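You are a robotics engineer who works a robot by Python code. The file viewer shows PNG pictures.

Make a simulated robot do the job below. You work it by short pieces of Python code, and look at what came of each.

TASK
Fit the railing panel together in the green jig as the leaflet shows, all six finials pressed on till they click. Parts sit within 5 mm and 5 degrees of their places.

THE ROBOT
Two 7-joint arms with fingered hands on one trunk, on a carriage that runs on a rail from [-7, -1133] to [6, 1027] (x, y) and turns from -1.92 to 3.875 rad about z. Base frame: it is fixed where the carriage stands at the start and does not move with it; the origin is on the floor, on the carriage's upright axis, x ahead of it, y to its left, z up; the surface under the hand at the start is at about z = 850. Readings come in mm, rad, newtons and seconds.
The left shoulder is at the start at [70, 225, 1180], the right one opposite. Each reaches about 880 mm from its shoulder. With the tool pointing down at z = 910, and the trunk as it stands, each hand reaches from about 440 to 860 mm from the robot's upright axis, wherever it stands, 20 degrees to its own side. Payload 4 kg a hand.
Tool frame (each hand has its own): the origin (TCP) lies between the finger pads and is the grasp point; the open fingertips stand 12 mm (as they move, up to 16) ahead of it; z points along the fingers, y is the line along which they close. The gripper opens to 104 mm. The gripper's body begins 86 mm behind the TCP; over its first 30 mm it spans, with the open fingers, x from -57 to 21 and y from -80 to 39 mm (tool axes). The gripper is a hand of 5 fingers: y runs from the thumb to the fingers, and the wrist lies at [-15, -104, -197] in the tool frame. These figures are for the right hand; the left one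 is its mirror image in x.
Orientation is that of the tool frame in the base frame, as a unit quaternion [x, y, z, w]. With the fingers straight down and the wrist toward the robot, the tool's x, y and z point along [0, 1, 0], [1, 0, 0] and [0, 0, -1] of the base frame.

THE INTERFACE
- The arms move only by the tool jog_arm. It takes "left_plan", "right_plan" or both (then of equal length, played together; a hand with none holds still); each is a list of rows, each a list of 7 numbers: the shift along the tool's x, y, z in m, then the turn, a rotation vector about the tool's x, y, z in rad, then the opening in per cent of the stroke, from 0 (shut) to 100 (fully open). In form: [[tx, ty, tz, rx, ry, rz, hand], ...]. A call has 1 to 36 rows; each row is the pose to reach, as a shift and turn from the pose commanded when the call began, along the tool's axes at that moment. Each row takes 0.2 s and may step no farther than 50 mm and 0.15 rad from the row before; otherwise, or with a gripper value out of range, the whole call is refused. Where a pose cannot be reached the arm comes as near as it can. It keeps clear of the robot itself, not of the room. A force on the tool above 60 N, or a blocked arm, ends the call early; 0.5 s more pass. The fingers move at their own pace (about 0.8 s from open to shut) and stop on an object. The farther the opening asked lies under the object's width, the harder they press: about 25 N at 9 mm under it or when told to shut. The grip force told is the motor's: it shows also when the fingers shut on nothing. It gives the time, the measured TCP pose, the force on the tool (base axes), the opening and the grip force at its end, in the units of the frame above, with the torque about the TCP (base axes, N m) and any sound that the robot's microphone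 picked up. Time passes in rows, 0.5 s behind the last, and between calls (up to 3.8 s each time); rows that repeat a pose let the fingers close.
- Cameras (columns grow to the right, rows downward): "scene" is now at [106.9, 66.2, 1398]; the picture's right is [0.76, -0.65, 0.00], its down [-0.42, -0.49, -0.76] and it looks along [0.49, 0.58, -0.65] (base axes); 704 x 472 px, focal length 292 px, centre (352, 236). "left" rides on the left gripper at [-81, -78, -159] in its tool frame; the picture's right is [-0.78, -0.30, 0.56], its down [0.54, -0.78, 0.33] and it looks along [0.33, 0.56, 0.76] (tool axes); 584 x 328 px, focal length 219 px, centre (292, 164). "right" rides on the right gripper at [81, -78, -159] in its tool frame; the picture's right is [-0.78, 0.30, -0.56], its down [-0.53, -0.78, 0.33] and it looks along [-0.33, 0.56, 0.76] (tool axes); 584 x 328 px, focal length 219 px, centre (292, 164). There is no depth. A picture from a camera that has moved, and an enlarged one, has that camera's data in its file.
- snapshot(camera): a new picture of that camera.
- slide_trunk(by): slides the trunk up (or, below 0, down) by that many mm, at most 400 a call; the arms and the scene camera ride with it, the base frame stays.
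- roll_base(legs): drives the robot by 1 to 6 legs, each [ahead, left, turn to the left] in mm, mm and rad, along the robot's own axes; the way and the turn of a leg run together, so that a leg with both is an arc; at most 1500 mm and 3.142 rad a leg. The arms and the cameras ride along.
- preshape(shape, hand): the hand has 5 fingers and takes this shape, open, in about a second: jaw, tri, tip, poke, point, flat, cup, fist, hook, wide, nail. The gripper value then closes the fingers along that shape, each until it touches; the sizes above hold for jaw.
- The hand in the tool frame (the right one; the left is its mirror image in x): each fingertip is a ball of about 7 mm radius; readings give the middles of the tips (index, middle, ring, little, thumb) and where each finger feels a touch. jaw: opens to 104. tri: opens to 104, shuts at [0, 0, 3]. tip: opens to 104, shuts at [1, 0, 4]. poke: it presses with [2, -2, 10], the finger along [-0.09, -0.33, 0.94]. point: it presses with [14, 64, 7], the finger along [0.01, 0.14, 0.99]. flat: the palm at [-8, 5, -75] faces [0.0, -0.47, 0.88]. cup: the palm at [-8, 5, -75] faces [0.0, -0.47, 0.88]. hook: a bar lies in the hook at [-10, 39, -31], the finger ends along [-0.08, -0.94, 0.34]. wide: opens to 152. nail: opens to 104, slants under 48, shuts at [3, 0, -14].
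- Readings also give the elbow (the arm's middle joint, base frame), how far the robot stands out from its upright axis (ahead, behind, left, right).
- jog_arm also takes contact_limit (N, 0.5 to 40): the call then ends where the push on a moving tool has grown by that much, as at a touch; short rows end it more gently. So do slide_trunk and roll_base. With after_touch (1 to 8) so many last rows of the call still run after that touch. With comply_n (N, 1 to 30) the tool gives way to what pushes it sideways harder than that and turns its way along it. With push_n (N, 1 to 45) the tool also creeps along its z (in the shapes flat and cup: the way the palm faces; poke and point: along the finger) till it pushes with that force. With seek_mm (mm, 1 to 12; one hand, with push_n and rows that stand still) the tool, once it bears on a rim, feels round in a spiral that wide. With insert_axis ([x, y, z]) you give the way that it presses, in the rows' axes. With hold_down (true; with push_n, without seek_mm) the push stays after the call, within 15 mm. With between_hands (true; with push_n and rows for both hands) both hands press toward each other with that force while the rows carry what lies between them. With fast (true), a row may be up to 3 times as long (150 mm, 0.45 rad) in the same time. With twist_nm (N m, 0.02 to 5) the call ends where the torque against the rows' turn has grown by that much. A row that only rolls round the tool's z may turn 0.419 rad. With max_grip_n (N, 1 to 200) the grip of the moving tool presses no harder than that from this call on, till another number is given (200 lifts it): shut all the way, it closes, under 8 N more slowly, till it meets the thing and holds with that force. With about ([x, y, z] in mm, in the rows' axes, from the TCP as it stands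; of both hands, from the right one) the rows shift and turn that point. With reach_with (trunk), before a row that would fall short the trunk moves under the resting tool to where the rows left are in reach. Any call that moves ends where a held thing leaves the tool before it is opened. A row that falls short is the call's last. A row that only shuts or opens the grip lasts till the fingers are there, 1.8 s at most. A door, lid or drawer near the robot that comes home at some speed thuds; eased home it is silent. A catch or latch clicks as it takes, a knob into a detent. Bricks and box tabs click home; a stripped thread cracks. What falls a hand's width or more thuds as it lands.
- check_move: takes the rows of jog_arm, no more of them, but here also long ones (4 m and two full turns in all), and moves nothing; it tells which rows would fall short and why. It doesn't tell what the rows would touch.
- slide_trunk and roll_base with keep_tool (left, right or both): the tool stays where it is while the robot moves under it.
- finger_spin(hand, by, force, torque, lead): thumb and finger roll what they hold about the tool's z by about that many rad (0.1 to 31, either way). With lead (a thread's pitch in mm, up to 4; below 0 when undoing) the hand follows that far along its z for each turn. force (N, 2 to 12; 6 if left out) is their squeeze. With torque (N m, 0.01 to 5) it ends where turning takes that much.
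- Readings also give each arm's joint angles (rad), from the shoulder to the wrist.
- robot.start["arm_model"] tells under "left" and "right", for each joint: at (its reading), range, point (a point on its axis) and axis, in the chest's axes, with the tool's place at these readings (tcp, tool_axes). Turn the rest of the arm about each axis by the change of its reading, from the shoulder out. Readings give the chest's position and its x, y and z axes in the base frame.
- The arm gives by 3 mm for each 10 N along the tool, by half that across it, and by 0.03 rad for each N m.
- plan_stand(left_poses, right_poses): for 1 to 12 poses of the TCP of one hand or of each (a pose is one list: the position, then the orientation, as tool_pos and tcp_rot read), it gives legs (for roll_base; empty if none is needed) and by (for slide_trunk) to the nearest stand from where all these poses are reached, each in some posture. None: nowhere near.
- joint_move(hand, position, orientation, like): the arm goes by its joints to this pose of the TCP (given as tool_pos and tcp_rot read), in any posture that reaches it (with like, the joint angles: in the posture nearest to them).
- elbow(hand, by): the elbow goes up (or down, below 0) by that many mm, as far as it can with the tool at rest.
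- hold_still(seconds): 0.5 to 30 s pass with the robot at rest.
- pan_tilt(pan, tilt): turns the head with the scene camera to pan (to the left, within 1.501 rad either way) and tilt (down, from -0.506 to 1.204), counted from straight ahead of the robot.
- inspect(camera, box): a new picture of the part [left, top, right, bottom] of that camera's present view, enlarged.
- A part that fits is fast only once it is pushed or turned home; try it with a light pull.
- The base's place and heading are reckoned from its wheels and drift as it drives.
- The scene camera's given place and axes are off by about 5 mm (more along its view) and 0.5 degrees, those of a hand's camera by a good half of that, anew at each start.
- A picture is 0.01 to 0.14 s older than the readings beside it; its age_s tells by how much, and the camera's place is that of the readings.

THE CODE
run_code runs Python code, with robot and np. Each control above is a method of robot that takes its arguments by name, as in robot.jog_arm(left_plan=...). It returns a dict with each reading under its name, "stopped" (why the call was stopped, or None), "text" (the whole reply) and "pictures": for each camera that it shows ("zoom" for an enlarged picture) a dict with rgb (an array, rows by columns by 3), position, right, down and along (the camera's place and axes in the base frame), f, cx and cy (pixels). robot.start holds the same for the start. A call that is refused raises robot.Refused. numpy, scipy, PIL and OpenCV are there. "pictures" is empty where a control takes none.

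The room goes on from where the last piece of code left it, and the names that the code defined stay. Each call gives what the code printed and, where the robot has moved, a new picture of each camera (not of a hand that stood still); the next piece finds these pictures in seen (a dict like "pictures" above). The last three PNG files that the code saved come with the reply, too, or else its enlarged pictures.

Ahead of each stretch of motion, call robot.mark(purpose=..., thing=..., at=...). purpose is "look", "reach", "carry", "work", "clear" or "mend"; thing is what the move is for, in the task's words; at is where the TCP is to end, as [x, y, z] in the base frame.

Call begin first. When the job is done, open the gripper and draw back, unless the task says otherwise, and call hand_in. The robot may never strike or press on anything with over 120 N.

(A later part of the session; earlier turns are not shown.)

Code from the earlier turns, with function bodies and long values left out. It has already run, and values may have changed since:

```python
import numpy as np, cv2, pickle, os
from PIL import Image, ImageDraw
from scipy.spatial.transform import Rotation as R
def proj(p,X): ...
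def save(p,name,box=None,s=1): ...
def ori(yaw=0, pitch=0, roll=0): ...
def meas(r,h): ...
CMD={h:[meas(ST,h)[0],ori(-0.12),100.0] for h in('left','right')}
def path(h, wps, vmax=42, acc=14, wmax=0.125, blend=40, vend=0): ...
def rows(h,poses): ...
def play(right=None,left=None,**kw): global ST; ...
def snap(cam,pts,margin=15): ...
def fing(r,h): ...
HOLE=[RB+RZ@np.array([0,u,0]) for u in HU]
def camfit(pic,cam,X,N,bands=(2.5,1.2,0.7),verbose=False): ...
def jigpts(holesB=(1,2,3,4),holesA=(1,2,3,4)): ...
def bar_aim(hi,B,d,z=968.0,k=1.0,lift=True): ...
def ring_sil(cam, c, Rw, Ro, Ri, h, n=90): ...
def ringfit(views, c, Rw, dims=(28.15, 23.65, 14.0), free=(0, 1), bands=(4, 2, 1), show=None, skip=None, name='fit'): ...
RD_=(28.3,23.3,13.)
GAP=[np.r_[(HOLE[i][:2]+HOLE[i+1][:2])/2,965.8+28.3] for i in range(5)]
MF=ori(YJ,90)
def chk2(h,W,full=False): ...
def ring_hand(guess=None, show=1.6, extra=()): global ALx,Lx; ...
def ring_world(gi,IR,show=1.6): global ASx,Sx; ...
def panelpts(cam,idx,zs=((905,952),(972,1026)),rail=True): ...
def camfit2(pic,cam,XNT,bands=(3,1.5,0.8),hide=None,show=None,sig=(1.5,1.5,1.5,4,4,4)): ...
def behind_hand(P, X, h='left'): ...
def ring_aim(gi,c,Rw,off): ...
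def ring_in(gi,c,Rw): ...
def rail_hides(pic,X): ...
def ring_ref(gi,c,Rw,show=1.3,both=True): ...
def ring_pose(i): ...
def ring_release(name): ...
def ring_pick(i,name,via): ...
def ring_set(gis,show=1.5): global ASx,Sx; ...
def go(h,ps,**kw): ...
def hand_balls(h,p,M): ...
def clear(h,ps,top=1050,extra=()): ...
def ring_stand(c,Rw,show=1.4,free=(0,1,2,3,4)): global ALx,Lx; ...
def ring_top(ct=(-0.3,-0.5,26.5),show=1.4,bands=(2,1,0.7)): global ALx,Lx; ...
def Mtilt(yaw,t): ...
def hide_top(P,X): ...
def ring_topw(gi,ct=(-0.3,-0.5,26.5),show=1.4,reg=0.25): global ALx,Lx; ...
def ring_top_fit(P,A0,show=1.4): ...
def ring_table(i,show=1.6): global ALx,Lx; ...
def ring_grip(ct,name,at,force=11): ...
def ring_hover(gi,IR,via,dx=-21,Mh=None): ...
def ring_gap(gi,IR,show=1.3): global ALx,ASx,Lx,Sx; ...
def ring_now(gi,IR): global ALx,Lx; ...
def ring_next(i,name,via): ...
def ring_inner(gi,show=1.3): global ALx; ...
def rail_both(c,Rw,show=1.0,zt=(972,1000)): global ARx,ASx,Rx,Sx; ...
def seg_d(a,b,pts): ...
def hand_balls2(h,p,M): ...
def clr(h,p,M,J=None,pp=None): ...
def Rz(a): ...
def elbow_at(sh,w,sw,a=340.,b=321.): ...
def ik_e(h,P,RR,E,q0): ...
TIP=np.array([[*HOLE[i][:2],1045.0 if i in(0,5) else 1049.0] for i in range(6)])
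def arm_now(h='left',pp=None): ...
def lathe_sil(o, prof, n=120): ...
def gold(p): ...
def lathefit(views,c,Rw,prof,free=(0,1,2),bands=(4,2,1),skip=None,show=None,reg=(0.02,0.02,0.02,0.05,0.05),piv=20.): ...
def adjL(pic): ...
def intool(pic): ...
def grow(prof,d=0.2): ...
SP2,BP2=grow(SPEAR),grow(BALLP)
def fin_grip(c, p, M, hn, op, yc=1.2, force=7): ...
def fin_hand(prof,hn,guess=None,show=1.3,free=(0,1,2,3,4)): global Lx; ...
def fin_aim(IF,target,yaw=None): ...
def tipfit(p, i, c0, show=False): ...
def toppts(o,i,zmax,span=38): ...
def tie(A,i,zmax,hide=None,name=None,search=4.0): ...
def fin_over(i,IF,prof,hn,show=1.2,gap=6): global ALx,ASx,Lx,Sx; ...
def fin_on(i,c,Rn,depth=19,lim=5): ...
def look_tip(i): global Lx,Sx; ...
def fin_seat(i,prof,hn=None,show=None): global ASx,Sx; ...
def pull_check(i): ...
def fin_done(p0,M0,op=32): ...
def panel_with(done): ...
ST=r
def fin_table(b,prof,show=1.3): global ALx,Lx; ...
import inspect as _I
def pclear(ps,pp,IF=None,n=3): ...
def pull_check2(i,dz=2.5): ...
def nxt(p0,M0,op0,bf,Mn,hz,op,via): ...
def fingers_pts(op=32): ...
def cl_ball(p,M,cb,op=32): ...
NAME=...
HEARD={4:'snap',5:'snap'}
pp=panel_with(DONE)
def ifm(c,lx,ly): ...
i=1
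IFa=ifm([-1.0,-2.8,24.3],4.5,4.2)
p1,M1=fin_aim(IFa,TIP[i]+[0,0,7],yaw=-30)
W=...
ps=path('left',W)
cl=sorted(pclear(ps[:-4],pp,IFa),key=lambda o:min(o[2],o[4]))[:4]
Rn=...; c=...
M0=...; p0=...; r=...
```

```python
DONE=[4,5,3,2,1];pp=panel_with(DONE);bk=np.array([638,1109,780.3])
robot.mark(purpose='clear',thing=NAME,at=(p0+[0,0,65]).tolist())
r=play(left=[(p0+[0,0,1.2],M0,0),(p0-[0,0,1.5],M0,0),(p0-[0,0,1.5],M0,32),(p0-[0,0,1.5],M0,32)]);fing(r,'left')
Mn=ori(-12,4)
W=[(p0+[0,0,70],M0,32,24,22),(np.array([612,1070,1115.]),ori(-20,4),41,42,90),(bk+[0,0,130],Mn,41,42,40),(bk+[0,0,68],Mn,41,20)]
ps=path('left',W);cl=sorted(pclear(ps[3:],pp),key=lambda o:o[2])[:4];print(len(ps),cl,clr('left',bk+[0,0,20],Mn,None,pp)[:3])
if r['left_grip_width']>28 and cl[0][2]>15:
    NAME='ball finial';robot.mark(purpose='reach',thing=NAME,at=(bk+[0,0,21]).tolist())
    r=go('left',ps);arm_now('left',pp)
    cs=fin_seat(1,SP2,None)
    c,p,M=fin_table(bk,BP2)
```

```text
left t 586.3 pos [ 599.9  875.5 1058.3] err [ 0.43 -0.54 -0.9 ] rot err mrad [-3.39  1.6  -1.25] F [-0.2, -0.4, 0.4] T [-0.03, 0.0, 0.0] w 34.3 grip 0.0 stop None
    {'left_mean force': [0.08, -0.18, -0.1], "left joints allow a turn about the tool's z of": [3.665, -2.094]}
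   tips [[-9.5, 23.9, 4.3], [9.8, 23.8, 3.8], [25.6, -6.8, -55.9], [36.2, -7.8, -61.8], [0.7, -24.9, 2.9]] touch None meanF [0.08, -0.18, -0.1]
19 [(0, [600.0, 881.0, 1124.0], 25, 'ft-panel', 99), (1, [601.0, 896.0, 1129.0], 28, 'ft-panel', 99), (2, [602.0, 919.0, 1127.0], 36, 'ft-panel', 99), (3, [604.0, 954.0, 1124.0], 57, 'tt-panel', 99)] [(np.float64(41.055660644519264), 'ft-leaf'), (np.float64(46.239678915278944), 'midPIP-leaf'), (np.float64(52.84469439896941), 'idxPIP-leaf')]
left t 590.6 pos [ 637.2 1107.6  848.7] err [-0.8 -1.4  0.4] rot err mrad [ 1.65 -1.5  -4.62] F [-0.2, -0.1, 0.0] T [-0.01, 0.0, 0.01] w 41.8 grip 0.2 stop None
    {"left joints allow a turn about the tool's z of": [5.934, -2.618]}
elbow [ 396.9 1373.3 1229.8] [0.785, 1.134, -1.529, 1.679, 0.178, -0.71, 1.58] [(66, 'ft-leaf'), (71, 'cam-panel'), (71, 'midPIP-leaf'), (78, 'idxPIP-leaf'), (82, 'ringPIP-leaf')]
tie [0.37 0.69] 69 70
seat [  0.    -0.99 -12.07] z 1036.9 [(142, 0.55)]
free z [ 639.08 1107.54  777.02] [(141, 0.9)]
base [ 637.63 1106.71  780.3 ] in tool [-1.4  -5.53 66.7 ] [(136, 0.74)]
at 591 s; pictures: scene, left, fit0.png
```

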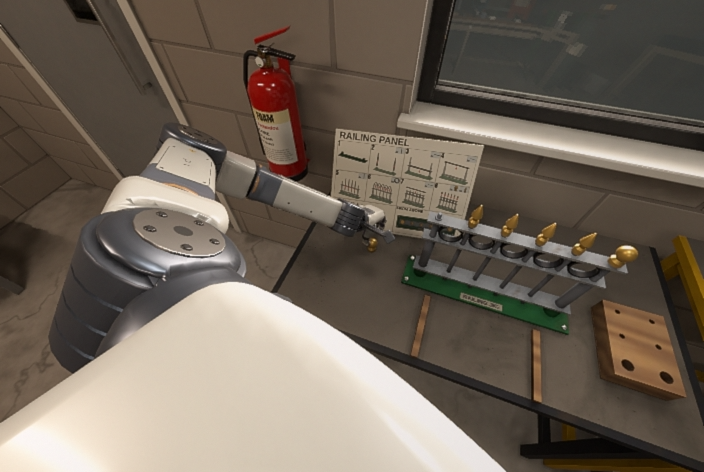

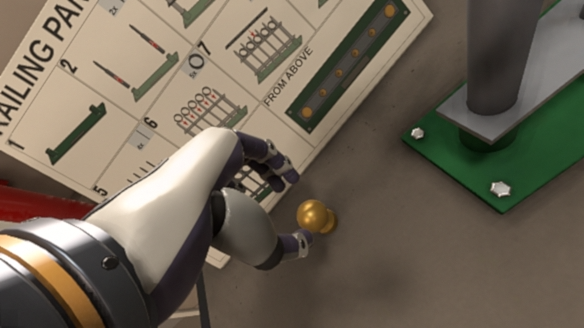

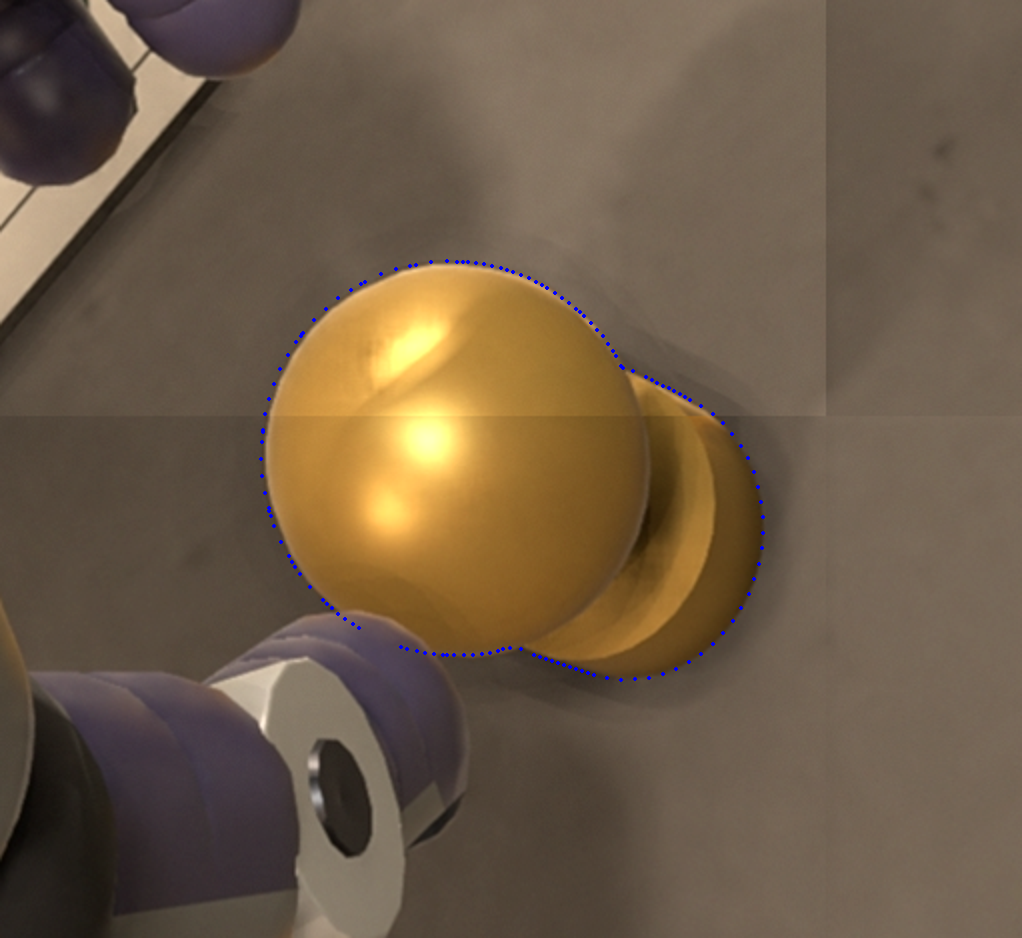

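```python
cT=c.copy();r=fin_grip(c,p,M,16.3,41,yc=0.0)
p,M=meas(ST,'left');g0=M.T@(cT-p);print(g0)
IF=fin_hand(BP2,16.3,guess=(g0+[0,-1,0],M.T),free=(0,1,3,4))
```

```text
shift [ -1.33  -1.39 -47.04]
left t 592.3 pos [ 637.9 1107.2  802.6] err [ 1.23 -0.41  1.34] rot err mrad [ 1.65 -1.5  -4.62] F [0.7, 0.5, -0.4] T [0.02, 0.0, -0.02] w 41.8 grip 0.1 stop None
    {"left joints allow a turn about the tool's z of": [5.76, -2.793]}
touch before None
left t 594.0 pos [ 637.8 1107.3  802.3] err [ 1.13 -0.31  1.04] rot err mrad [ 1.65 -1.5  -4.62] F [0.3, 0.0, 0.3] T [-0.01, -0.02, -0.03] w 11.7 grip 6.6 stop None
    {'left_mean force': [0.09, 0.01, 0.11], 'left_touch': [[-7.2, 10.3, -5.9], [5.4, 10.0, 6.5], None, None, [1.1, -13.1, -1.3]], "left joints allow a turn about the tool's z of": [5.76, -2.793]}
   tips [[-9.0, 8.6, 3.6], [9.1, 12.7, 4.1], [25.0, -6.6, -58.9], [36.3, -7.9, -65.1], [0.3, -16.4, 2.9]] touch [[-7.2, 10.3, -5.9], [5.4, 10.0, 6.5], None, None, [1.1, -13.1, -1.3]] meanF [0.09, 0.01, 0.11]
[-0.66 -1.6  21.94]
foot in tool [ 0.25 -1.88 21.91] neck [ 1.43 -0.89  5.68] lean deg [4.14 3.49] [(87, 0.79)]
at 594 s; pictures: scene, left, fit0.png
```

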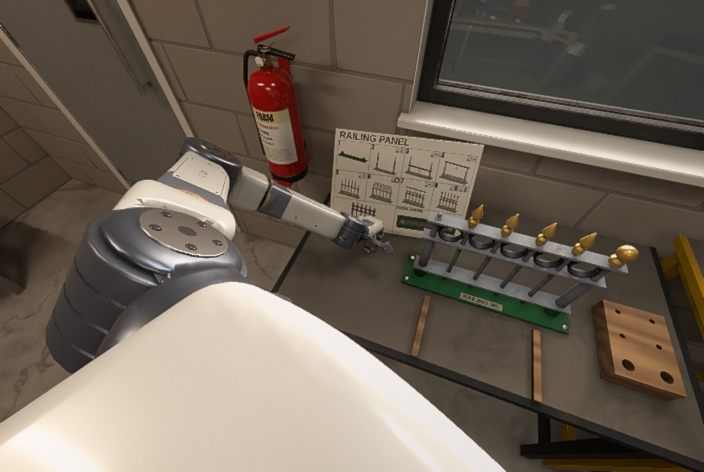

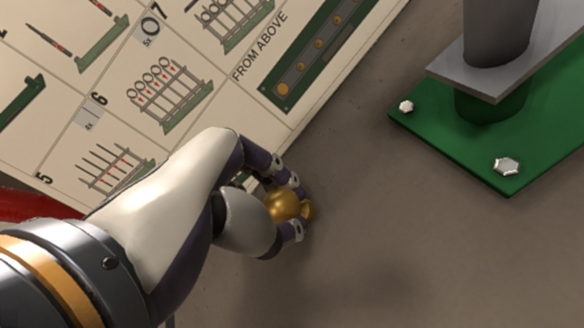

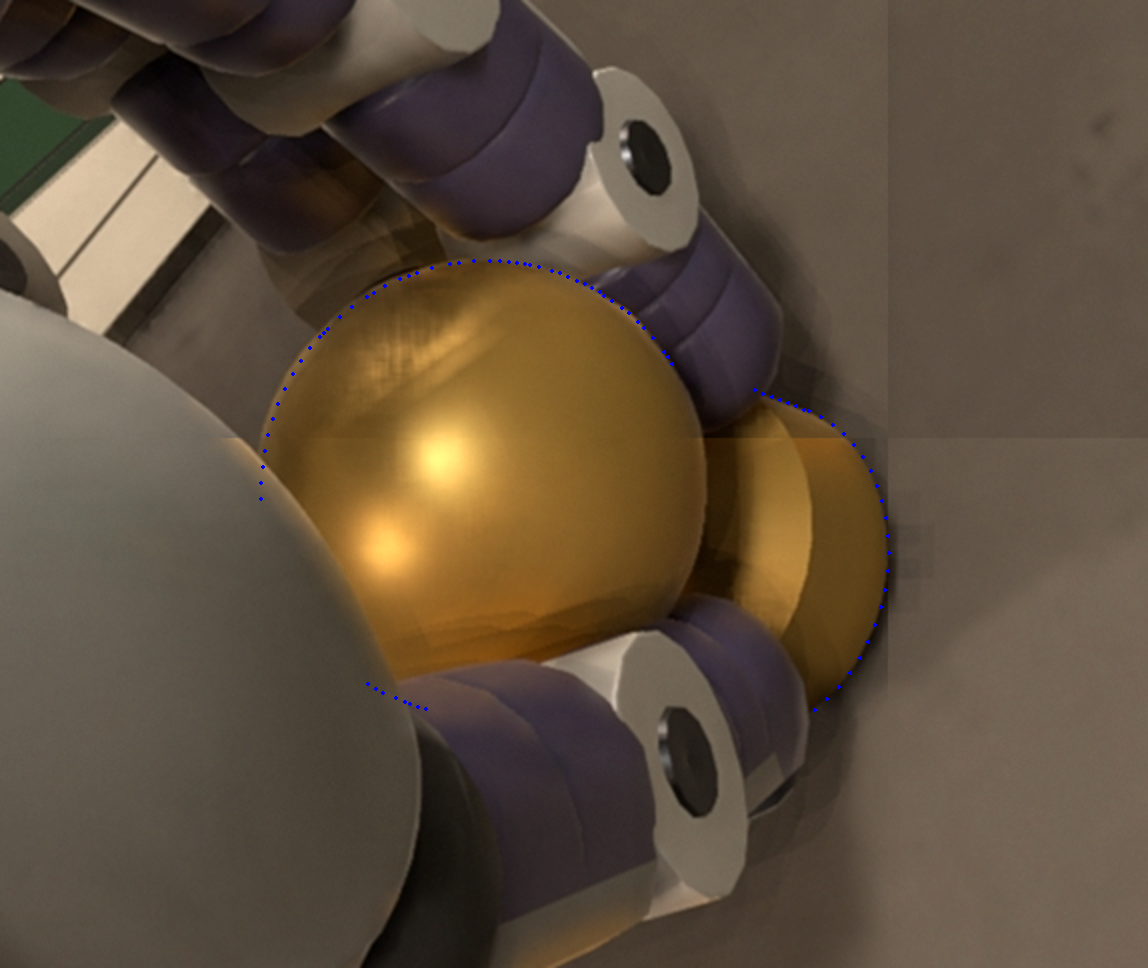

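```python
i=0;IFa=ifm([-0.5,-1.6,21.0],4.5,4.2)
p1,M1=fin_aim(IFa,TIP[i]+[-1,0.5,7],yaw=-25);p0,M0=CMD['left'][:2];print(p1)
W=[(p0+[0,0,60],M0,0,20,30),(np.array([618,1075,1105.]),ori(-20,4),0,42,90),(p1+[0,0,32],M1,0,32,30),(p1,M1,0,10)]
ps=path('left',W);cl=sorted(pclear(ps[:-4],pp,IFa),key=lambda o:min(o[2],o[4]))[:4];print(len(ps),cl,clr('left',p1-[0,0,20],M1,None,pp)[:5])
if min(cl[0][2],cl[0][4])>15:
    robot.mark(purpose='carry',thing=NAME,at=p1.tolist())
    r=go('left',ps,max_grip_n=13);fing(r,'left');arm_now('left',pp)
    IF=fin_hand(BP2,16.3,guess=IFa,free=(0,1,3,4))
    c,Rn=fin_over(i,IF,BP2,16.3)
```

```text
[ 600.74  949.23 1073.04]
18 [(13, [603.0, 963.0, 1105.0], 42, 'ft-panel', 24), (12, [605.0, 983.0, 1105.0], 47, 'ft-panel', 34), (0, [637.0, 1108.0, 810.0], 47, 'ft-leaf', 128), (11, [609.0, 1013.0, 1105.0], 63, 'ft-panel', 56)] [(np.float64(3.8480957429856772), 'ft-panel'), (np.float64(6.790631070773205), 'tt-panel'), (np.float64(31.3132259158113), 'thumb-panel'), (np.float64(37.48363433363929), 'idxPIP-panel'), (np.float64(48.055688602841855), 'ringPIP-panel')]
left t 598.1 pos [ 600.6  948.1 1072.9] err [-0.14 -1.13 -0.14] rot err mrad [-0.31  3.87 -1.69] F [-0.6, 0.1, -1.1] T [0.0, -0.01, -0.04] w 10.7 grip 13.0 stop None
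    {'left_touch': [[-7.4, 8.2, 1.9], [5.8, 10.7, 7.0], None, None, [1.7, -11.5, 1.0]], "left joints allow a turn about the tool's z of": [3.84, -1.92]}
   tips [[-10.0, 7.3, 4.0], [9.5, 11.7, 4.4], [25.4, -3.8, -66.1], [37.2, -4.9, -70.8], [1.1, -15.3, 2.3]] touch [[-7.4, 8.2, 1.9], [5.8, 10.7, 7.0], None, None, [1.7, -11.5, 1.0]] meanF None
elbow [ 458.4 1316.  1278.3] [1.244, 0.997, -1.44, 2.077, 0.66, -1.281, 1.176] [(14, 'tt-panel'), (15, 'ft-panel'), (45, 'thumb-panel'), (45, 'idxPIP-panel'), (62, 'midPIP-panel')]
foot in tool [ 0.18 -2.4  20.85] neck [ 2.41 -0.71  4.79] lean deg [7.85 5.94] [(72, 0.81)]
tie [0.35 0.58] 65 67
tie [0.48 1.38] 57 68
foot off tip [-0.26  1.55  8.41] lean deg [1.02 2.  ] [(75, 0.84), (66, 0.79)] | by hand alone [0.41 1.84 6.78]
at 598 s; pictures: scene, left, fit0.png, fit1.png
```

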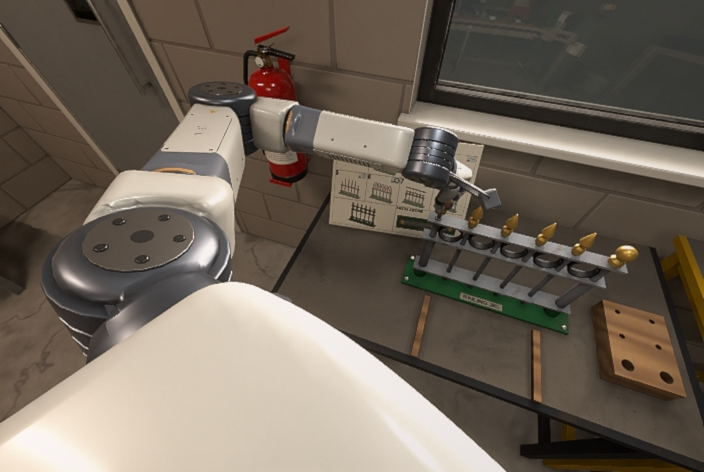

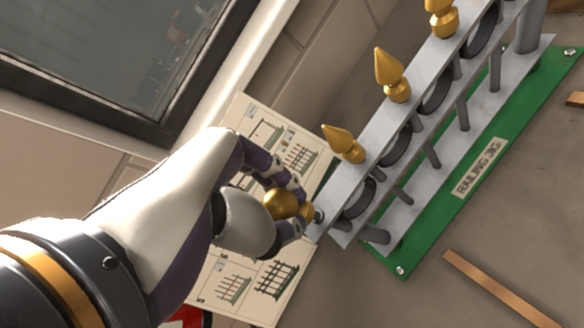

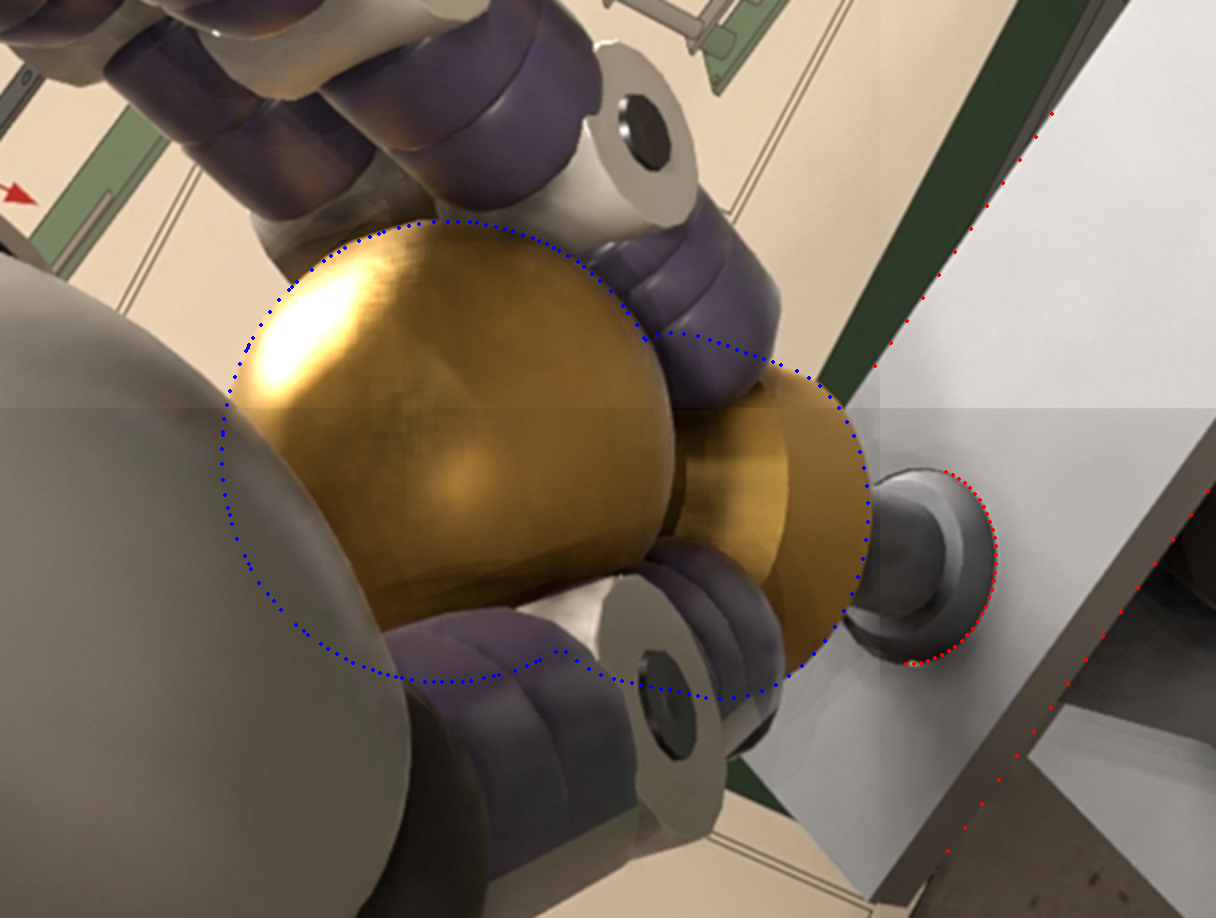

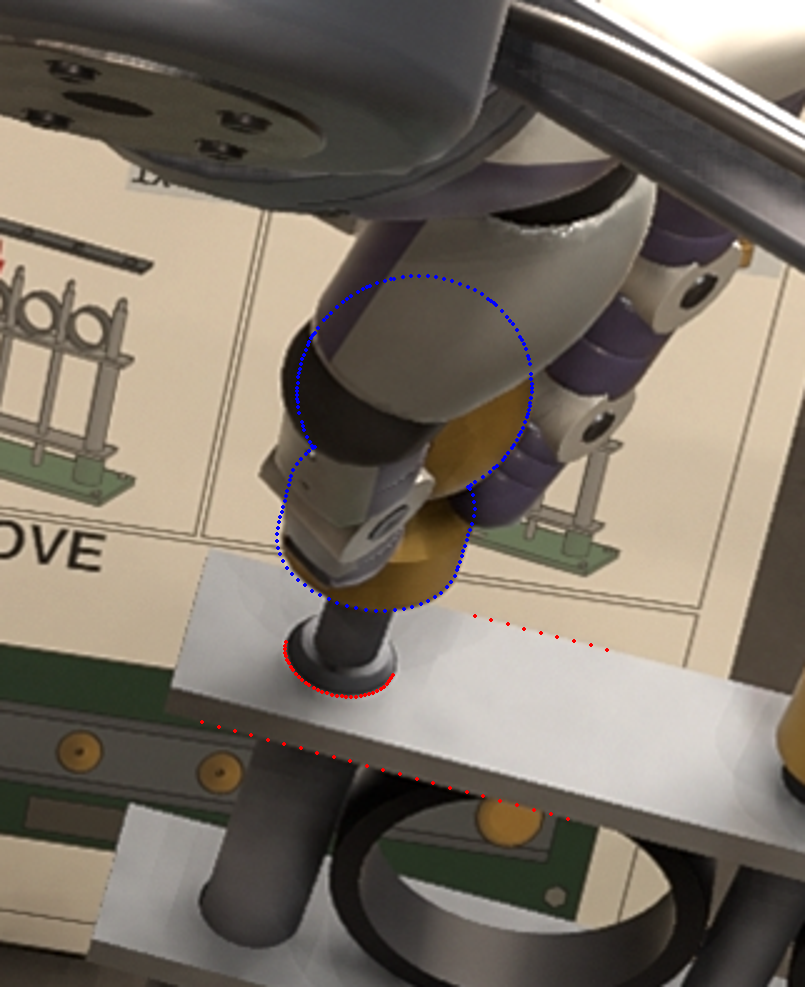

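```python
r,z0=fin_on(i,c,Rn);HEARD[i]=r.get('heard')
if r.get('heard')=='snap':
    r,p0,M0=pull_check2(i,3)
```

```text
left t 603.7 pos [ 601.4  947.  1051.8] err [0.75 0.01 6.28] rot err mrad [ 2.34 -4.12  0.69] F [0.6, 0.9, -1.6] T [-0.02, -0.04, 0.01] w 9.2 grip 13.2 stop stopped in row 25 (left hand): the force on the tool changed by as much as was asked; the commanded pose now lies on the row's line, as far along as the tool got
    {'left_touch': [[-6.9, 8.3, 0.8], [5.3, 9.6, 8.3], None, None, [1.2, -11.9, 0.5]], "left joints allow a turn about the tool's z of": [3.84, -1.92], 'heard': 'snap', 'stopped in row 25 (left hand)': "the force on the tool changed by as much as was asked; the commanded pose now lies on the row's line, as far along as the tool got"}
   tips [[-10.0, 7.3, 4.0], [9.5, 11.7, 4.4], [25.4, -3.8, -66.1], [37.2, -4.9, -70.8], [0.9, -14.8, 3.0]] touch [[-6.9, 8.3, 0.8], [5.3, 9.6, 8.3], None, None, [1.2, -11.9, 0.5]] meanF None
foot below the top by 12.7 [('heard', 'snap')]
left t 604.6 pos [ 601.9  947.2 1052. ] err [ 1.25  0.21 -2.8 ] rot err mrad [ 2.95 -1.37  0.83] F [-0.5, -0.2, -6.8] T [-0.04, -0.03, -0.08] w 9.2 grip 12.9 stop None
    {'left_mean force': [0.45, -0.14, -6.03], 'left_touch': [[-7.6, 8.0, -1.4], [6.4, 9.5, 7.6], None, None, [1.1, -11.8, 1.0]], "left joints allow a turn about the tool's z of": [3.84, -1.92]}
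pull [0.45, -0.14, -6.03] None rose 0.20000000000004547
   tips [[-10.0, 7.3, 4.0], [9.5, 11.7, 4.4], [25.4, -3.8, -66.1], [37.2, -4.9, -70.8], [1.4, -15.8, 3.0]] touch [[-7.6, 8.0, -1.4], [6.4, 9.5, 7.6], None, None, [1.1, -11.8, 1.0]] meanF [0.45, -0.14, -6.03]
at 605 s; pictures: scene, left, c.png
```

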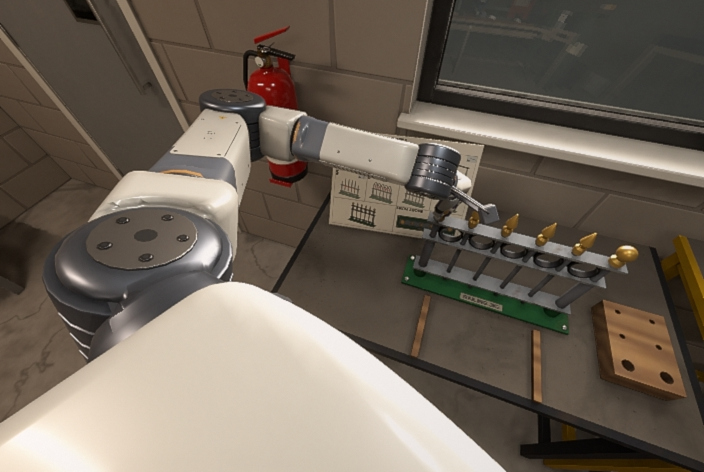

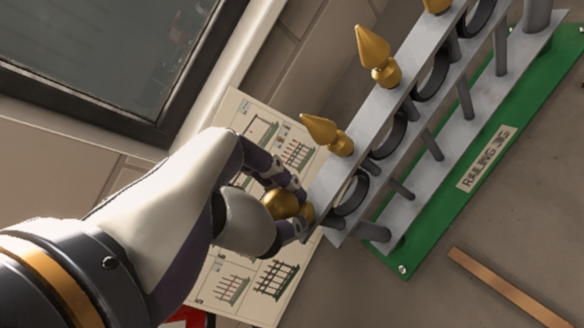

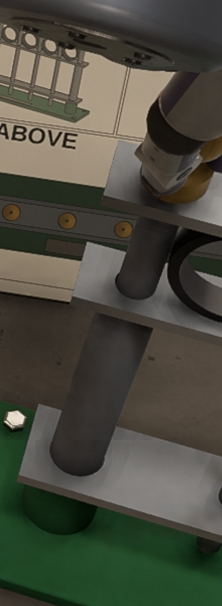

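```python
DONE=[4,5,3,2,1,0];pp=panel_with(DONE)
pe=np.array([470,1060,1140.])
robot.mark(purpose='clear',thing=NAME,at=pe.tolist())
r=play(left=[(p0,M0,0),(p0,M0,42),(p0,M0,42)]);fing(r,'left')
W=[(p0+[0,0,72],M0,42,24,25),(pe,ori(-20,4),60,36)]
ps=path('left',W);cl=sorted(pclear(ps[3:],pp),key=lambda o:o[2])[:3];print(len(ps),cl)
if r['left_grip_width']>38 and cl[0][2]>12:
    r=go('left',ps);arm_now('left',pp);arm_now('right',pp)
    S=snap('scene',[HOLE[0]+[0,60,100],HOLE[5]+[0,-60,100],[560,990,780],[560,550,780]],20);save(S,'a.png')
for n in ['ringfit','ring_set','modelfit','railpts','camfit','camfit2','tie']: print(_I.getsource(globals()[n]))
```

```text
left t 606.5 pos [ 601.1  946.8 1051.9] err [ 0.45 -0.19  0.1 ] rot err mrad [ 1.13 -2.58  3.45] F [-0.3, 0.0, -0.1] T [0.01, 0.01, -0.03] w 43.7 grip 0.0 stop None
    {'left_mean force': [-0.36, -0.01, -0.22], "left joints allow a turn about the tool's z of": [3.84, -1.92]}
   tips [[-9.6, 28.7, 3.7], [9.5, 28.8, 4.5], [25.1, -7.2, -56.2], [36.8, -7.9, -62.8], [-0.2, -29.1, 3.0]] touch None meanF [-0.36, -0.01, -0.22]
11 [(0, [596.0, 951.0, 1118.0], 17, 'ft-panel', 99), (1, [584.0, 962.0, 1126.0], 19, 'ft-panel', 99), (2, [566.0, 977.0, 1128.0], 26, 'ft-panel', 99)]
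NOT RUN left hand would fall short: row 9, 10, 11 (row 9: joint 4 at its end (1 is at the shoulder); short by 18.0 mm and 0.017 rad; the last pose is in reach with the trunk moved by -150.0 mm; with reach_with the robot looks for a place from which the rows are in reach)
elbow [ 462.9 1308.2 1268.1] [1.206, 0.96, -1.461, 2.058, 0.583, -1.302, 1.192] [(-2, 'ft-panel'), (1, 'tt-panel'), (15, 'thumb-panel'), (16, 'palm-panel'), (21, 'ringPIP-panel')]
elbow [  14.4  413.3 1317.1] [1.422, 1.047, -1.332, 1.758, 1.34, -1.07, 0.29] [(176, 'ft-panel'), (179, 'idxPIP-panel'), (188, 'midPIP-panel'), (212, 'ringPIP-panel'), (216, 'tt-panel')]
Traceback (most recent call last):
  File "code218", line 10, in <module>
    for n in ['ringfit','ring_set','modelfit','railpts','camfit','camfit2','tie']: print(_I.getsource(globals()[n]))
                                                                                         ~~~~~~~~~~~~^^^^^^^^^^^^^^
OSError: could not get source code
at 607 s; pictures: scene, left, a.png
```

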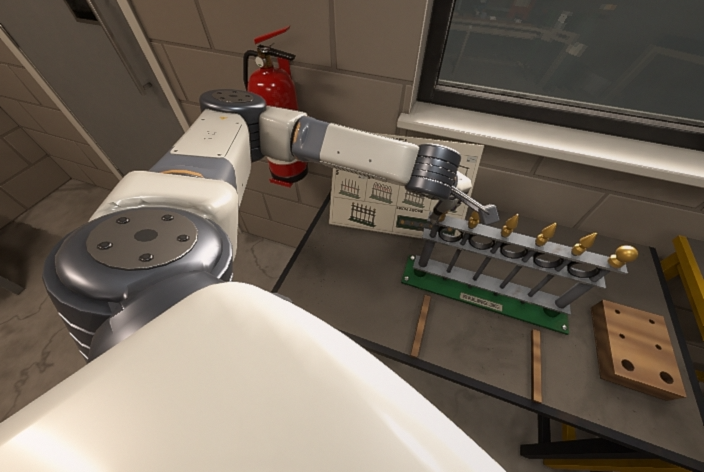

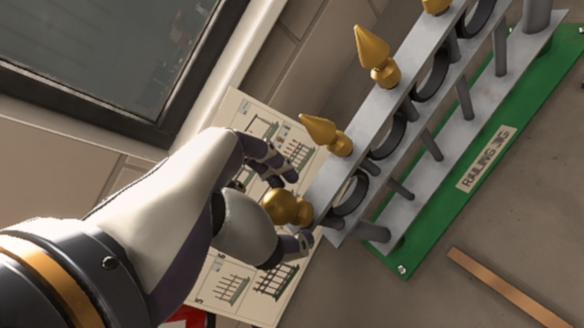

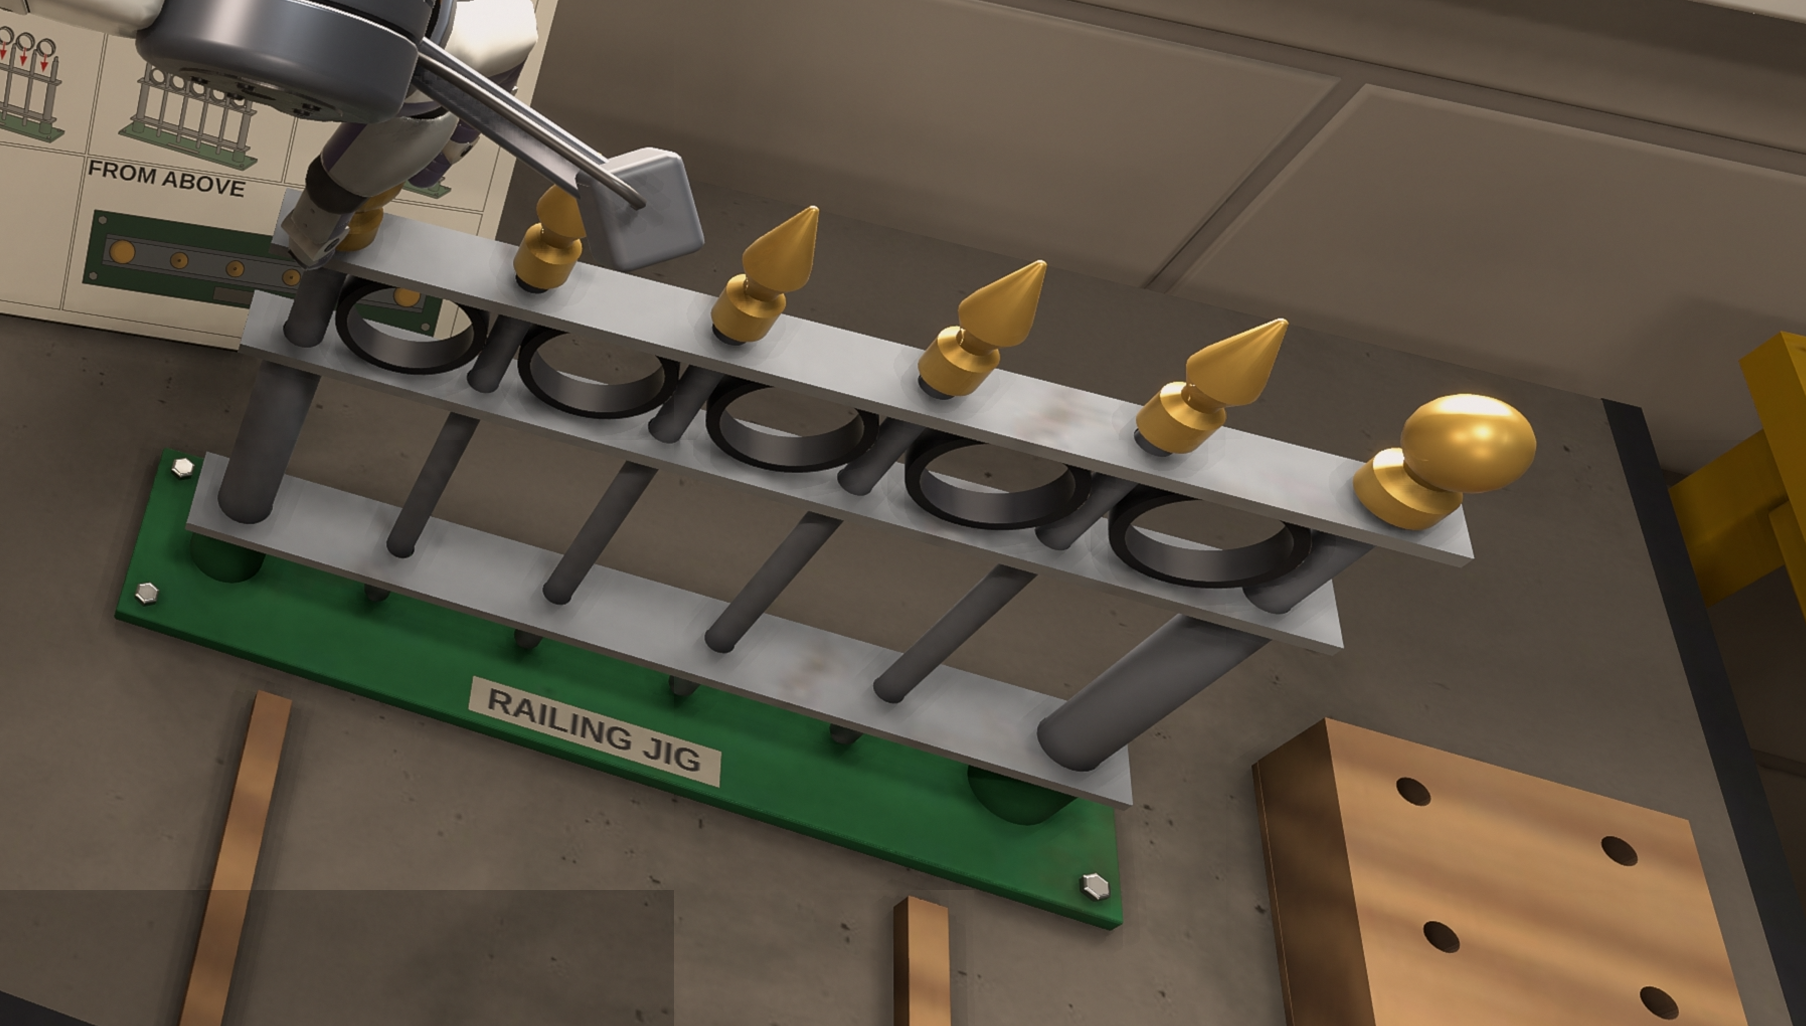

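```python
for pe in (np.array([520,1110,1110.]),np.array([545,1130,1115.]),np.array([570,1140,1120.])):
    W=[(p0+[0,0,74],M0,42,24,25),(pe,ori(-12,4),60,36)]
    ps=path('left',W);t=robot.check_move(left_plan=rows('left',ps))['text'].split('\n')[0];print(pe,t[:120])
    if 'fall short' not in t: break
cl=sorted(pclear(ps[3:],pp),key=lambda o:o[2])[:3];print(len(ps),cl)
if 'fall short' not in t and cl[0][2]>12:
    robot.mark(purpose='clear',thing=NAME,at=pe.tolist())
    r=go('left',ps);arm_now('left',pp)
    S=snap('scene',[HOLE[0]+[0,60,100],HOLE[5]+[0,-60,100],[560,990,780],[560,550,780]],20);save(S,'a.png')
```

```text
[ 520. 1110. 1110.] every row is in reach
11 [(0, [598.0, 953.0, 1120.0], 19, 'ft-panel', 99), (1, [590.0, 968.0, 1124.0], 20, 'ft-panel', 99), (2, [579.0, 990.0, 1122.0], 27, 'ft-panel', 99)]
left t 609.2 pos [ 519.4 1109.9 1109.7] err [-0.6 -0.1 -0.3] rot err mrad [ 4.12 -4.55 -2.95] F [-0.7, 0.1, 0.0] T [-0.01, 0.0, -0.01] w 61.9 grip 0.1 stop None
    {"left joints allow a turn about the tool's z of": [4.189, 0.0]}
elbow [ 324.6 1455.5 1343.3] [1.162, 1.6, -1.367, 2.512, 0.709, -1.208, 1.339] [(142, 'ft-panel'), (146, 'idxPIP-panel'), (161, 'midPIP-panel'), (175, 'tt-panel'), (184, 'ringPIP-panel')]
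at 609 s; pictures: scene, left, a.png
```

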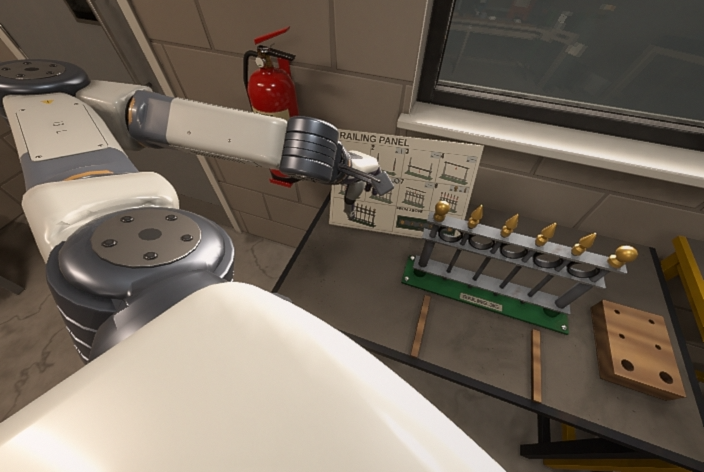

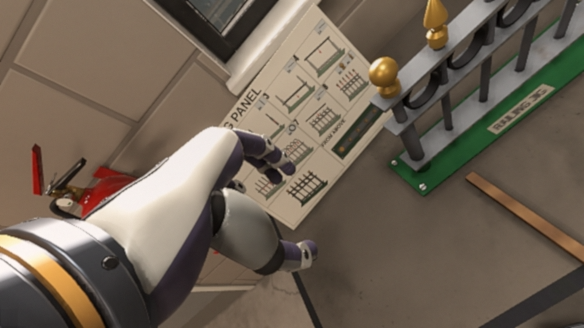

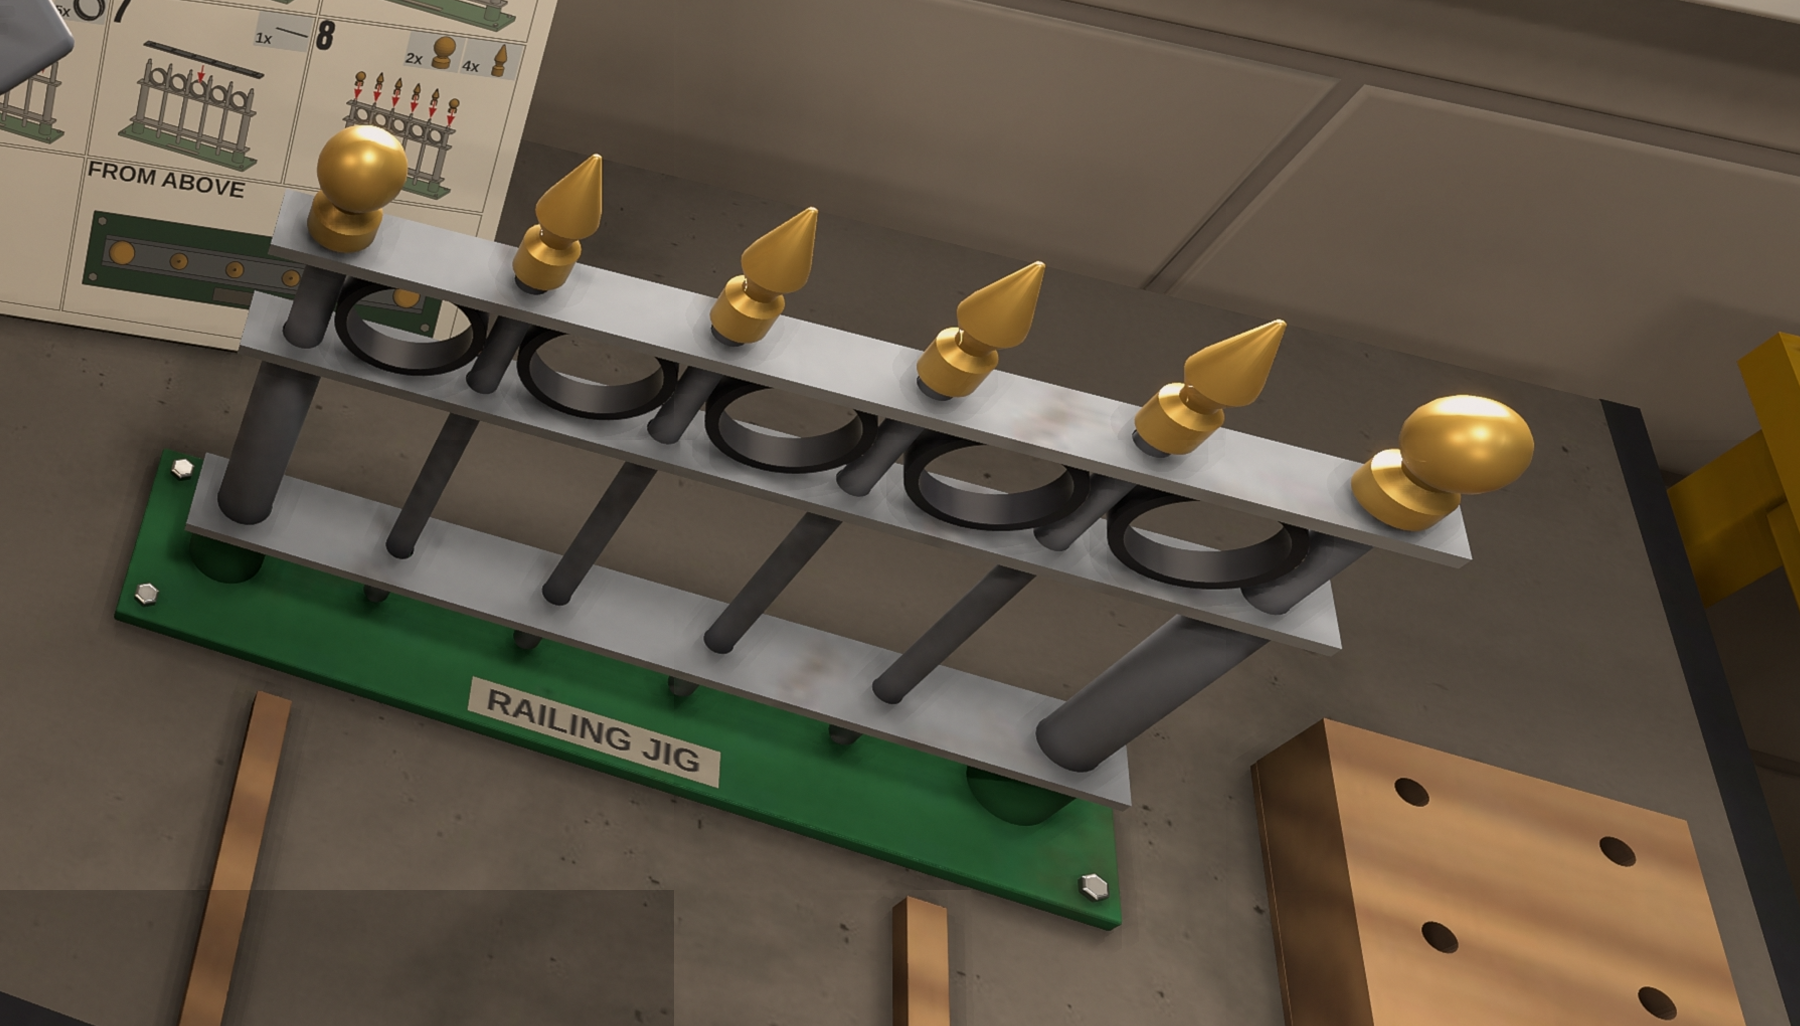

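```python
Sx=snap('scene',[HOLE[0]+[0,30,110],HOLE[5]+[0,-30,110],HOLE[0]-[0,0,190],HOLE[5]-[0,0,190]],22)
X,N=jigpts((),());k=X[:,2]<1000
ASx=camfit(Sx,'scene',X[k],N[k],verbose=True)
im=Image.fromarray(np.clip(Sx['rgb']*1.4,0,255).astype(np.uint8));dr=ImageDraw.Draw(im)
for u,v in proj(ASx,X[k]): dr.ellipse([u-1,v-1,u+1,v+1],fill=(0,255,255))
for gi in range(5):
    c,Rw,_,info=ringfit([ASx],GAP[gi],MF,RD_,free=(0,1,4),bands=(3,1.5,0.7),skip=lambda p,X:X[:,2]>1002);print('ring',gi,'off',c-GAP[gi],'yaw,tilt',np.degrees([Rw[1,2],Rw[2,2]]),info)
    K=ring_sil(ASx['position'],c,Rw,*RD_);u=np.stack([np.cos(K[:,2]),np.sin(K[:,2]),0*K[:,2]],1);Xr=c+(u*np.where(K[:,0]==0,RD_[0],RD_[1])[:,None]+np.outer(K[:,1],[0,0,6.5]))@Rw.T
    for u,v in proj(ASx,Xr[Xr[:,2]<1002])[::2]: dr.ellipse([u-1,v-1,u+1,v+1],fill=(255,0,0))
for i in range(6):
    prof=BP2 if i in(0,5) else SP2
    c,Rn,info=lathefit([ASx],TIP[i]-[0,0,12.5],np.eye(3),prof,free=(1,2,4),bands=(3,1.5,0.8));print('finial',i,'foot-tip',c-TIP[i],'lean',np.degrees(Rn[:2,2]),info)
    Xl,_=lathe_sil(Rn.T@(ASx['position']-c),prof)
    for u,v in proj(ASx,c+Xl@Rn.T): dr.ellipse([u-1,v-1,u+1,v+1],fill=(0,0,255))
im.save('a.png');print(HEARD,'panel yaw',np.degrees(MF[1,2]))
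Z=robot.inspect(camera='left',box=[270,150,345,215])['pictures']['zoom'];Image.fromarray(Z['rgb']).rotate(-50,Image.BICUBIC,expand=True).save('b.png')
Z=robot.inspect(camera='left',box=[360,0,584,200])['pictures']['zoom'];Image.fromarray(Z['rgb']).resize((Z['rgb'].shape[1]*2,Z['rgb'].shape[0]*2),Image.BICUBIC).save('c.png')
```

```text
camfit scene [ 0.1  -0.    0.83 -1.16 -0.13 -0.11] 155 0.99
ring 0 off [-1.41 -0.61  0.  ] yaw,tilt [ 0.4 -0. ] [(82, 0.94)]
ring 1 off [ 1.73 -1.    0.  ] yaw,tilt [-1.41 -0.  ] [(84, 0.96)]
ring 2 off [ 0.54 -1.19  0.  ] yaw,tilt [ 0.47 -0.  ] [(87, 0.94)]
ring 3 off [-0.59 -2.25  0.  ] yaw,tilt [-0.39 -0.  ] [(89, 0.92)]
ring 4 off [-0.8  -2.04  0.  ] yaw,tilt [-3.05 -0.  ] [(88, 0.93)]
finial 0 foot-tip [ -0.24  -1.68 -12.76] lean [0.69 0.  ] [(146, 0.57)]
finial 1 foot-tip [ -0.56  -2.07 -12.03] lean [1.6 0. ] [(140, 0.7)]
finial 2 foot-tip [  0.37  -1.3  -12.17] lean [-1.07  0.  ] [(153, 0.69)]
finial 3 foot-tip [  0.45  -1.03 -11.94] lean [-1.3  0. ] [(159, 0.69)]
finial 4 foot-tip [  0.6   -1.25 -11.93] lean [-1.72  0.  ] [(160, 0.69)]
finial 5 foot-tip [  0.05  -1.15 -12.2 ] lean [-0.15  0.  ] [(165, 0.7)]
{4: 'snap', 5: 'snap', 3: 'snap', 2: 'snap', 1: 'snap', 0: 'snap'} panel yaw -0.37999721417828386
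at 609 s; pictures: a.png, b.png, c.png
```

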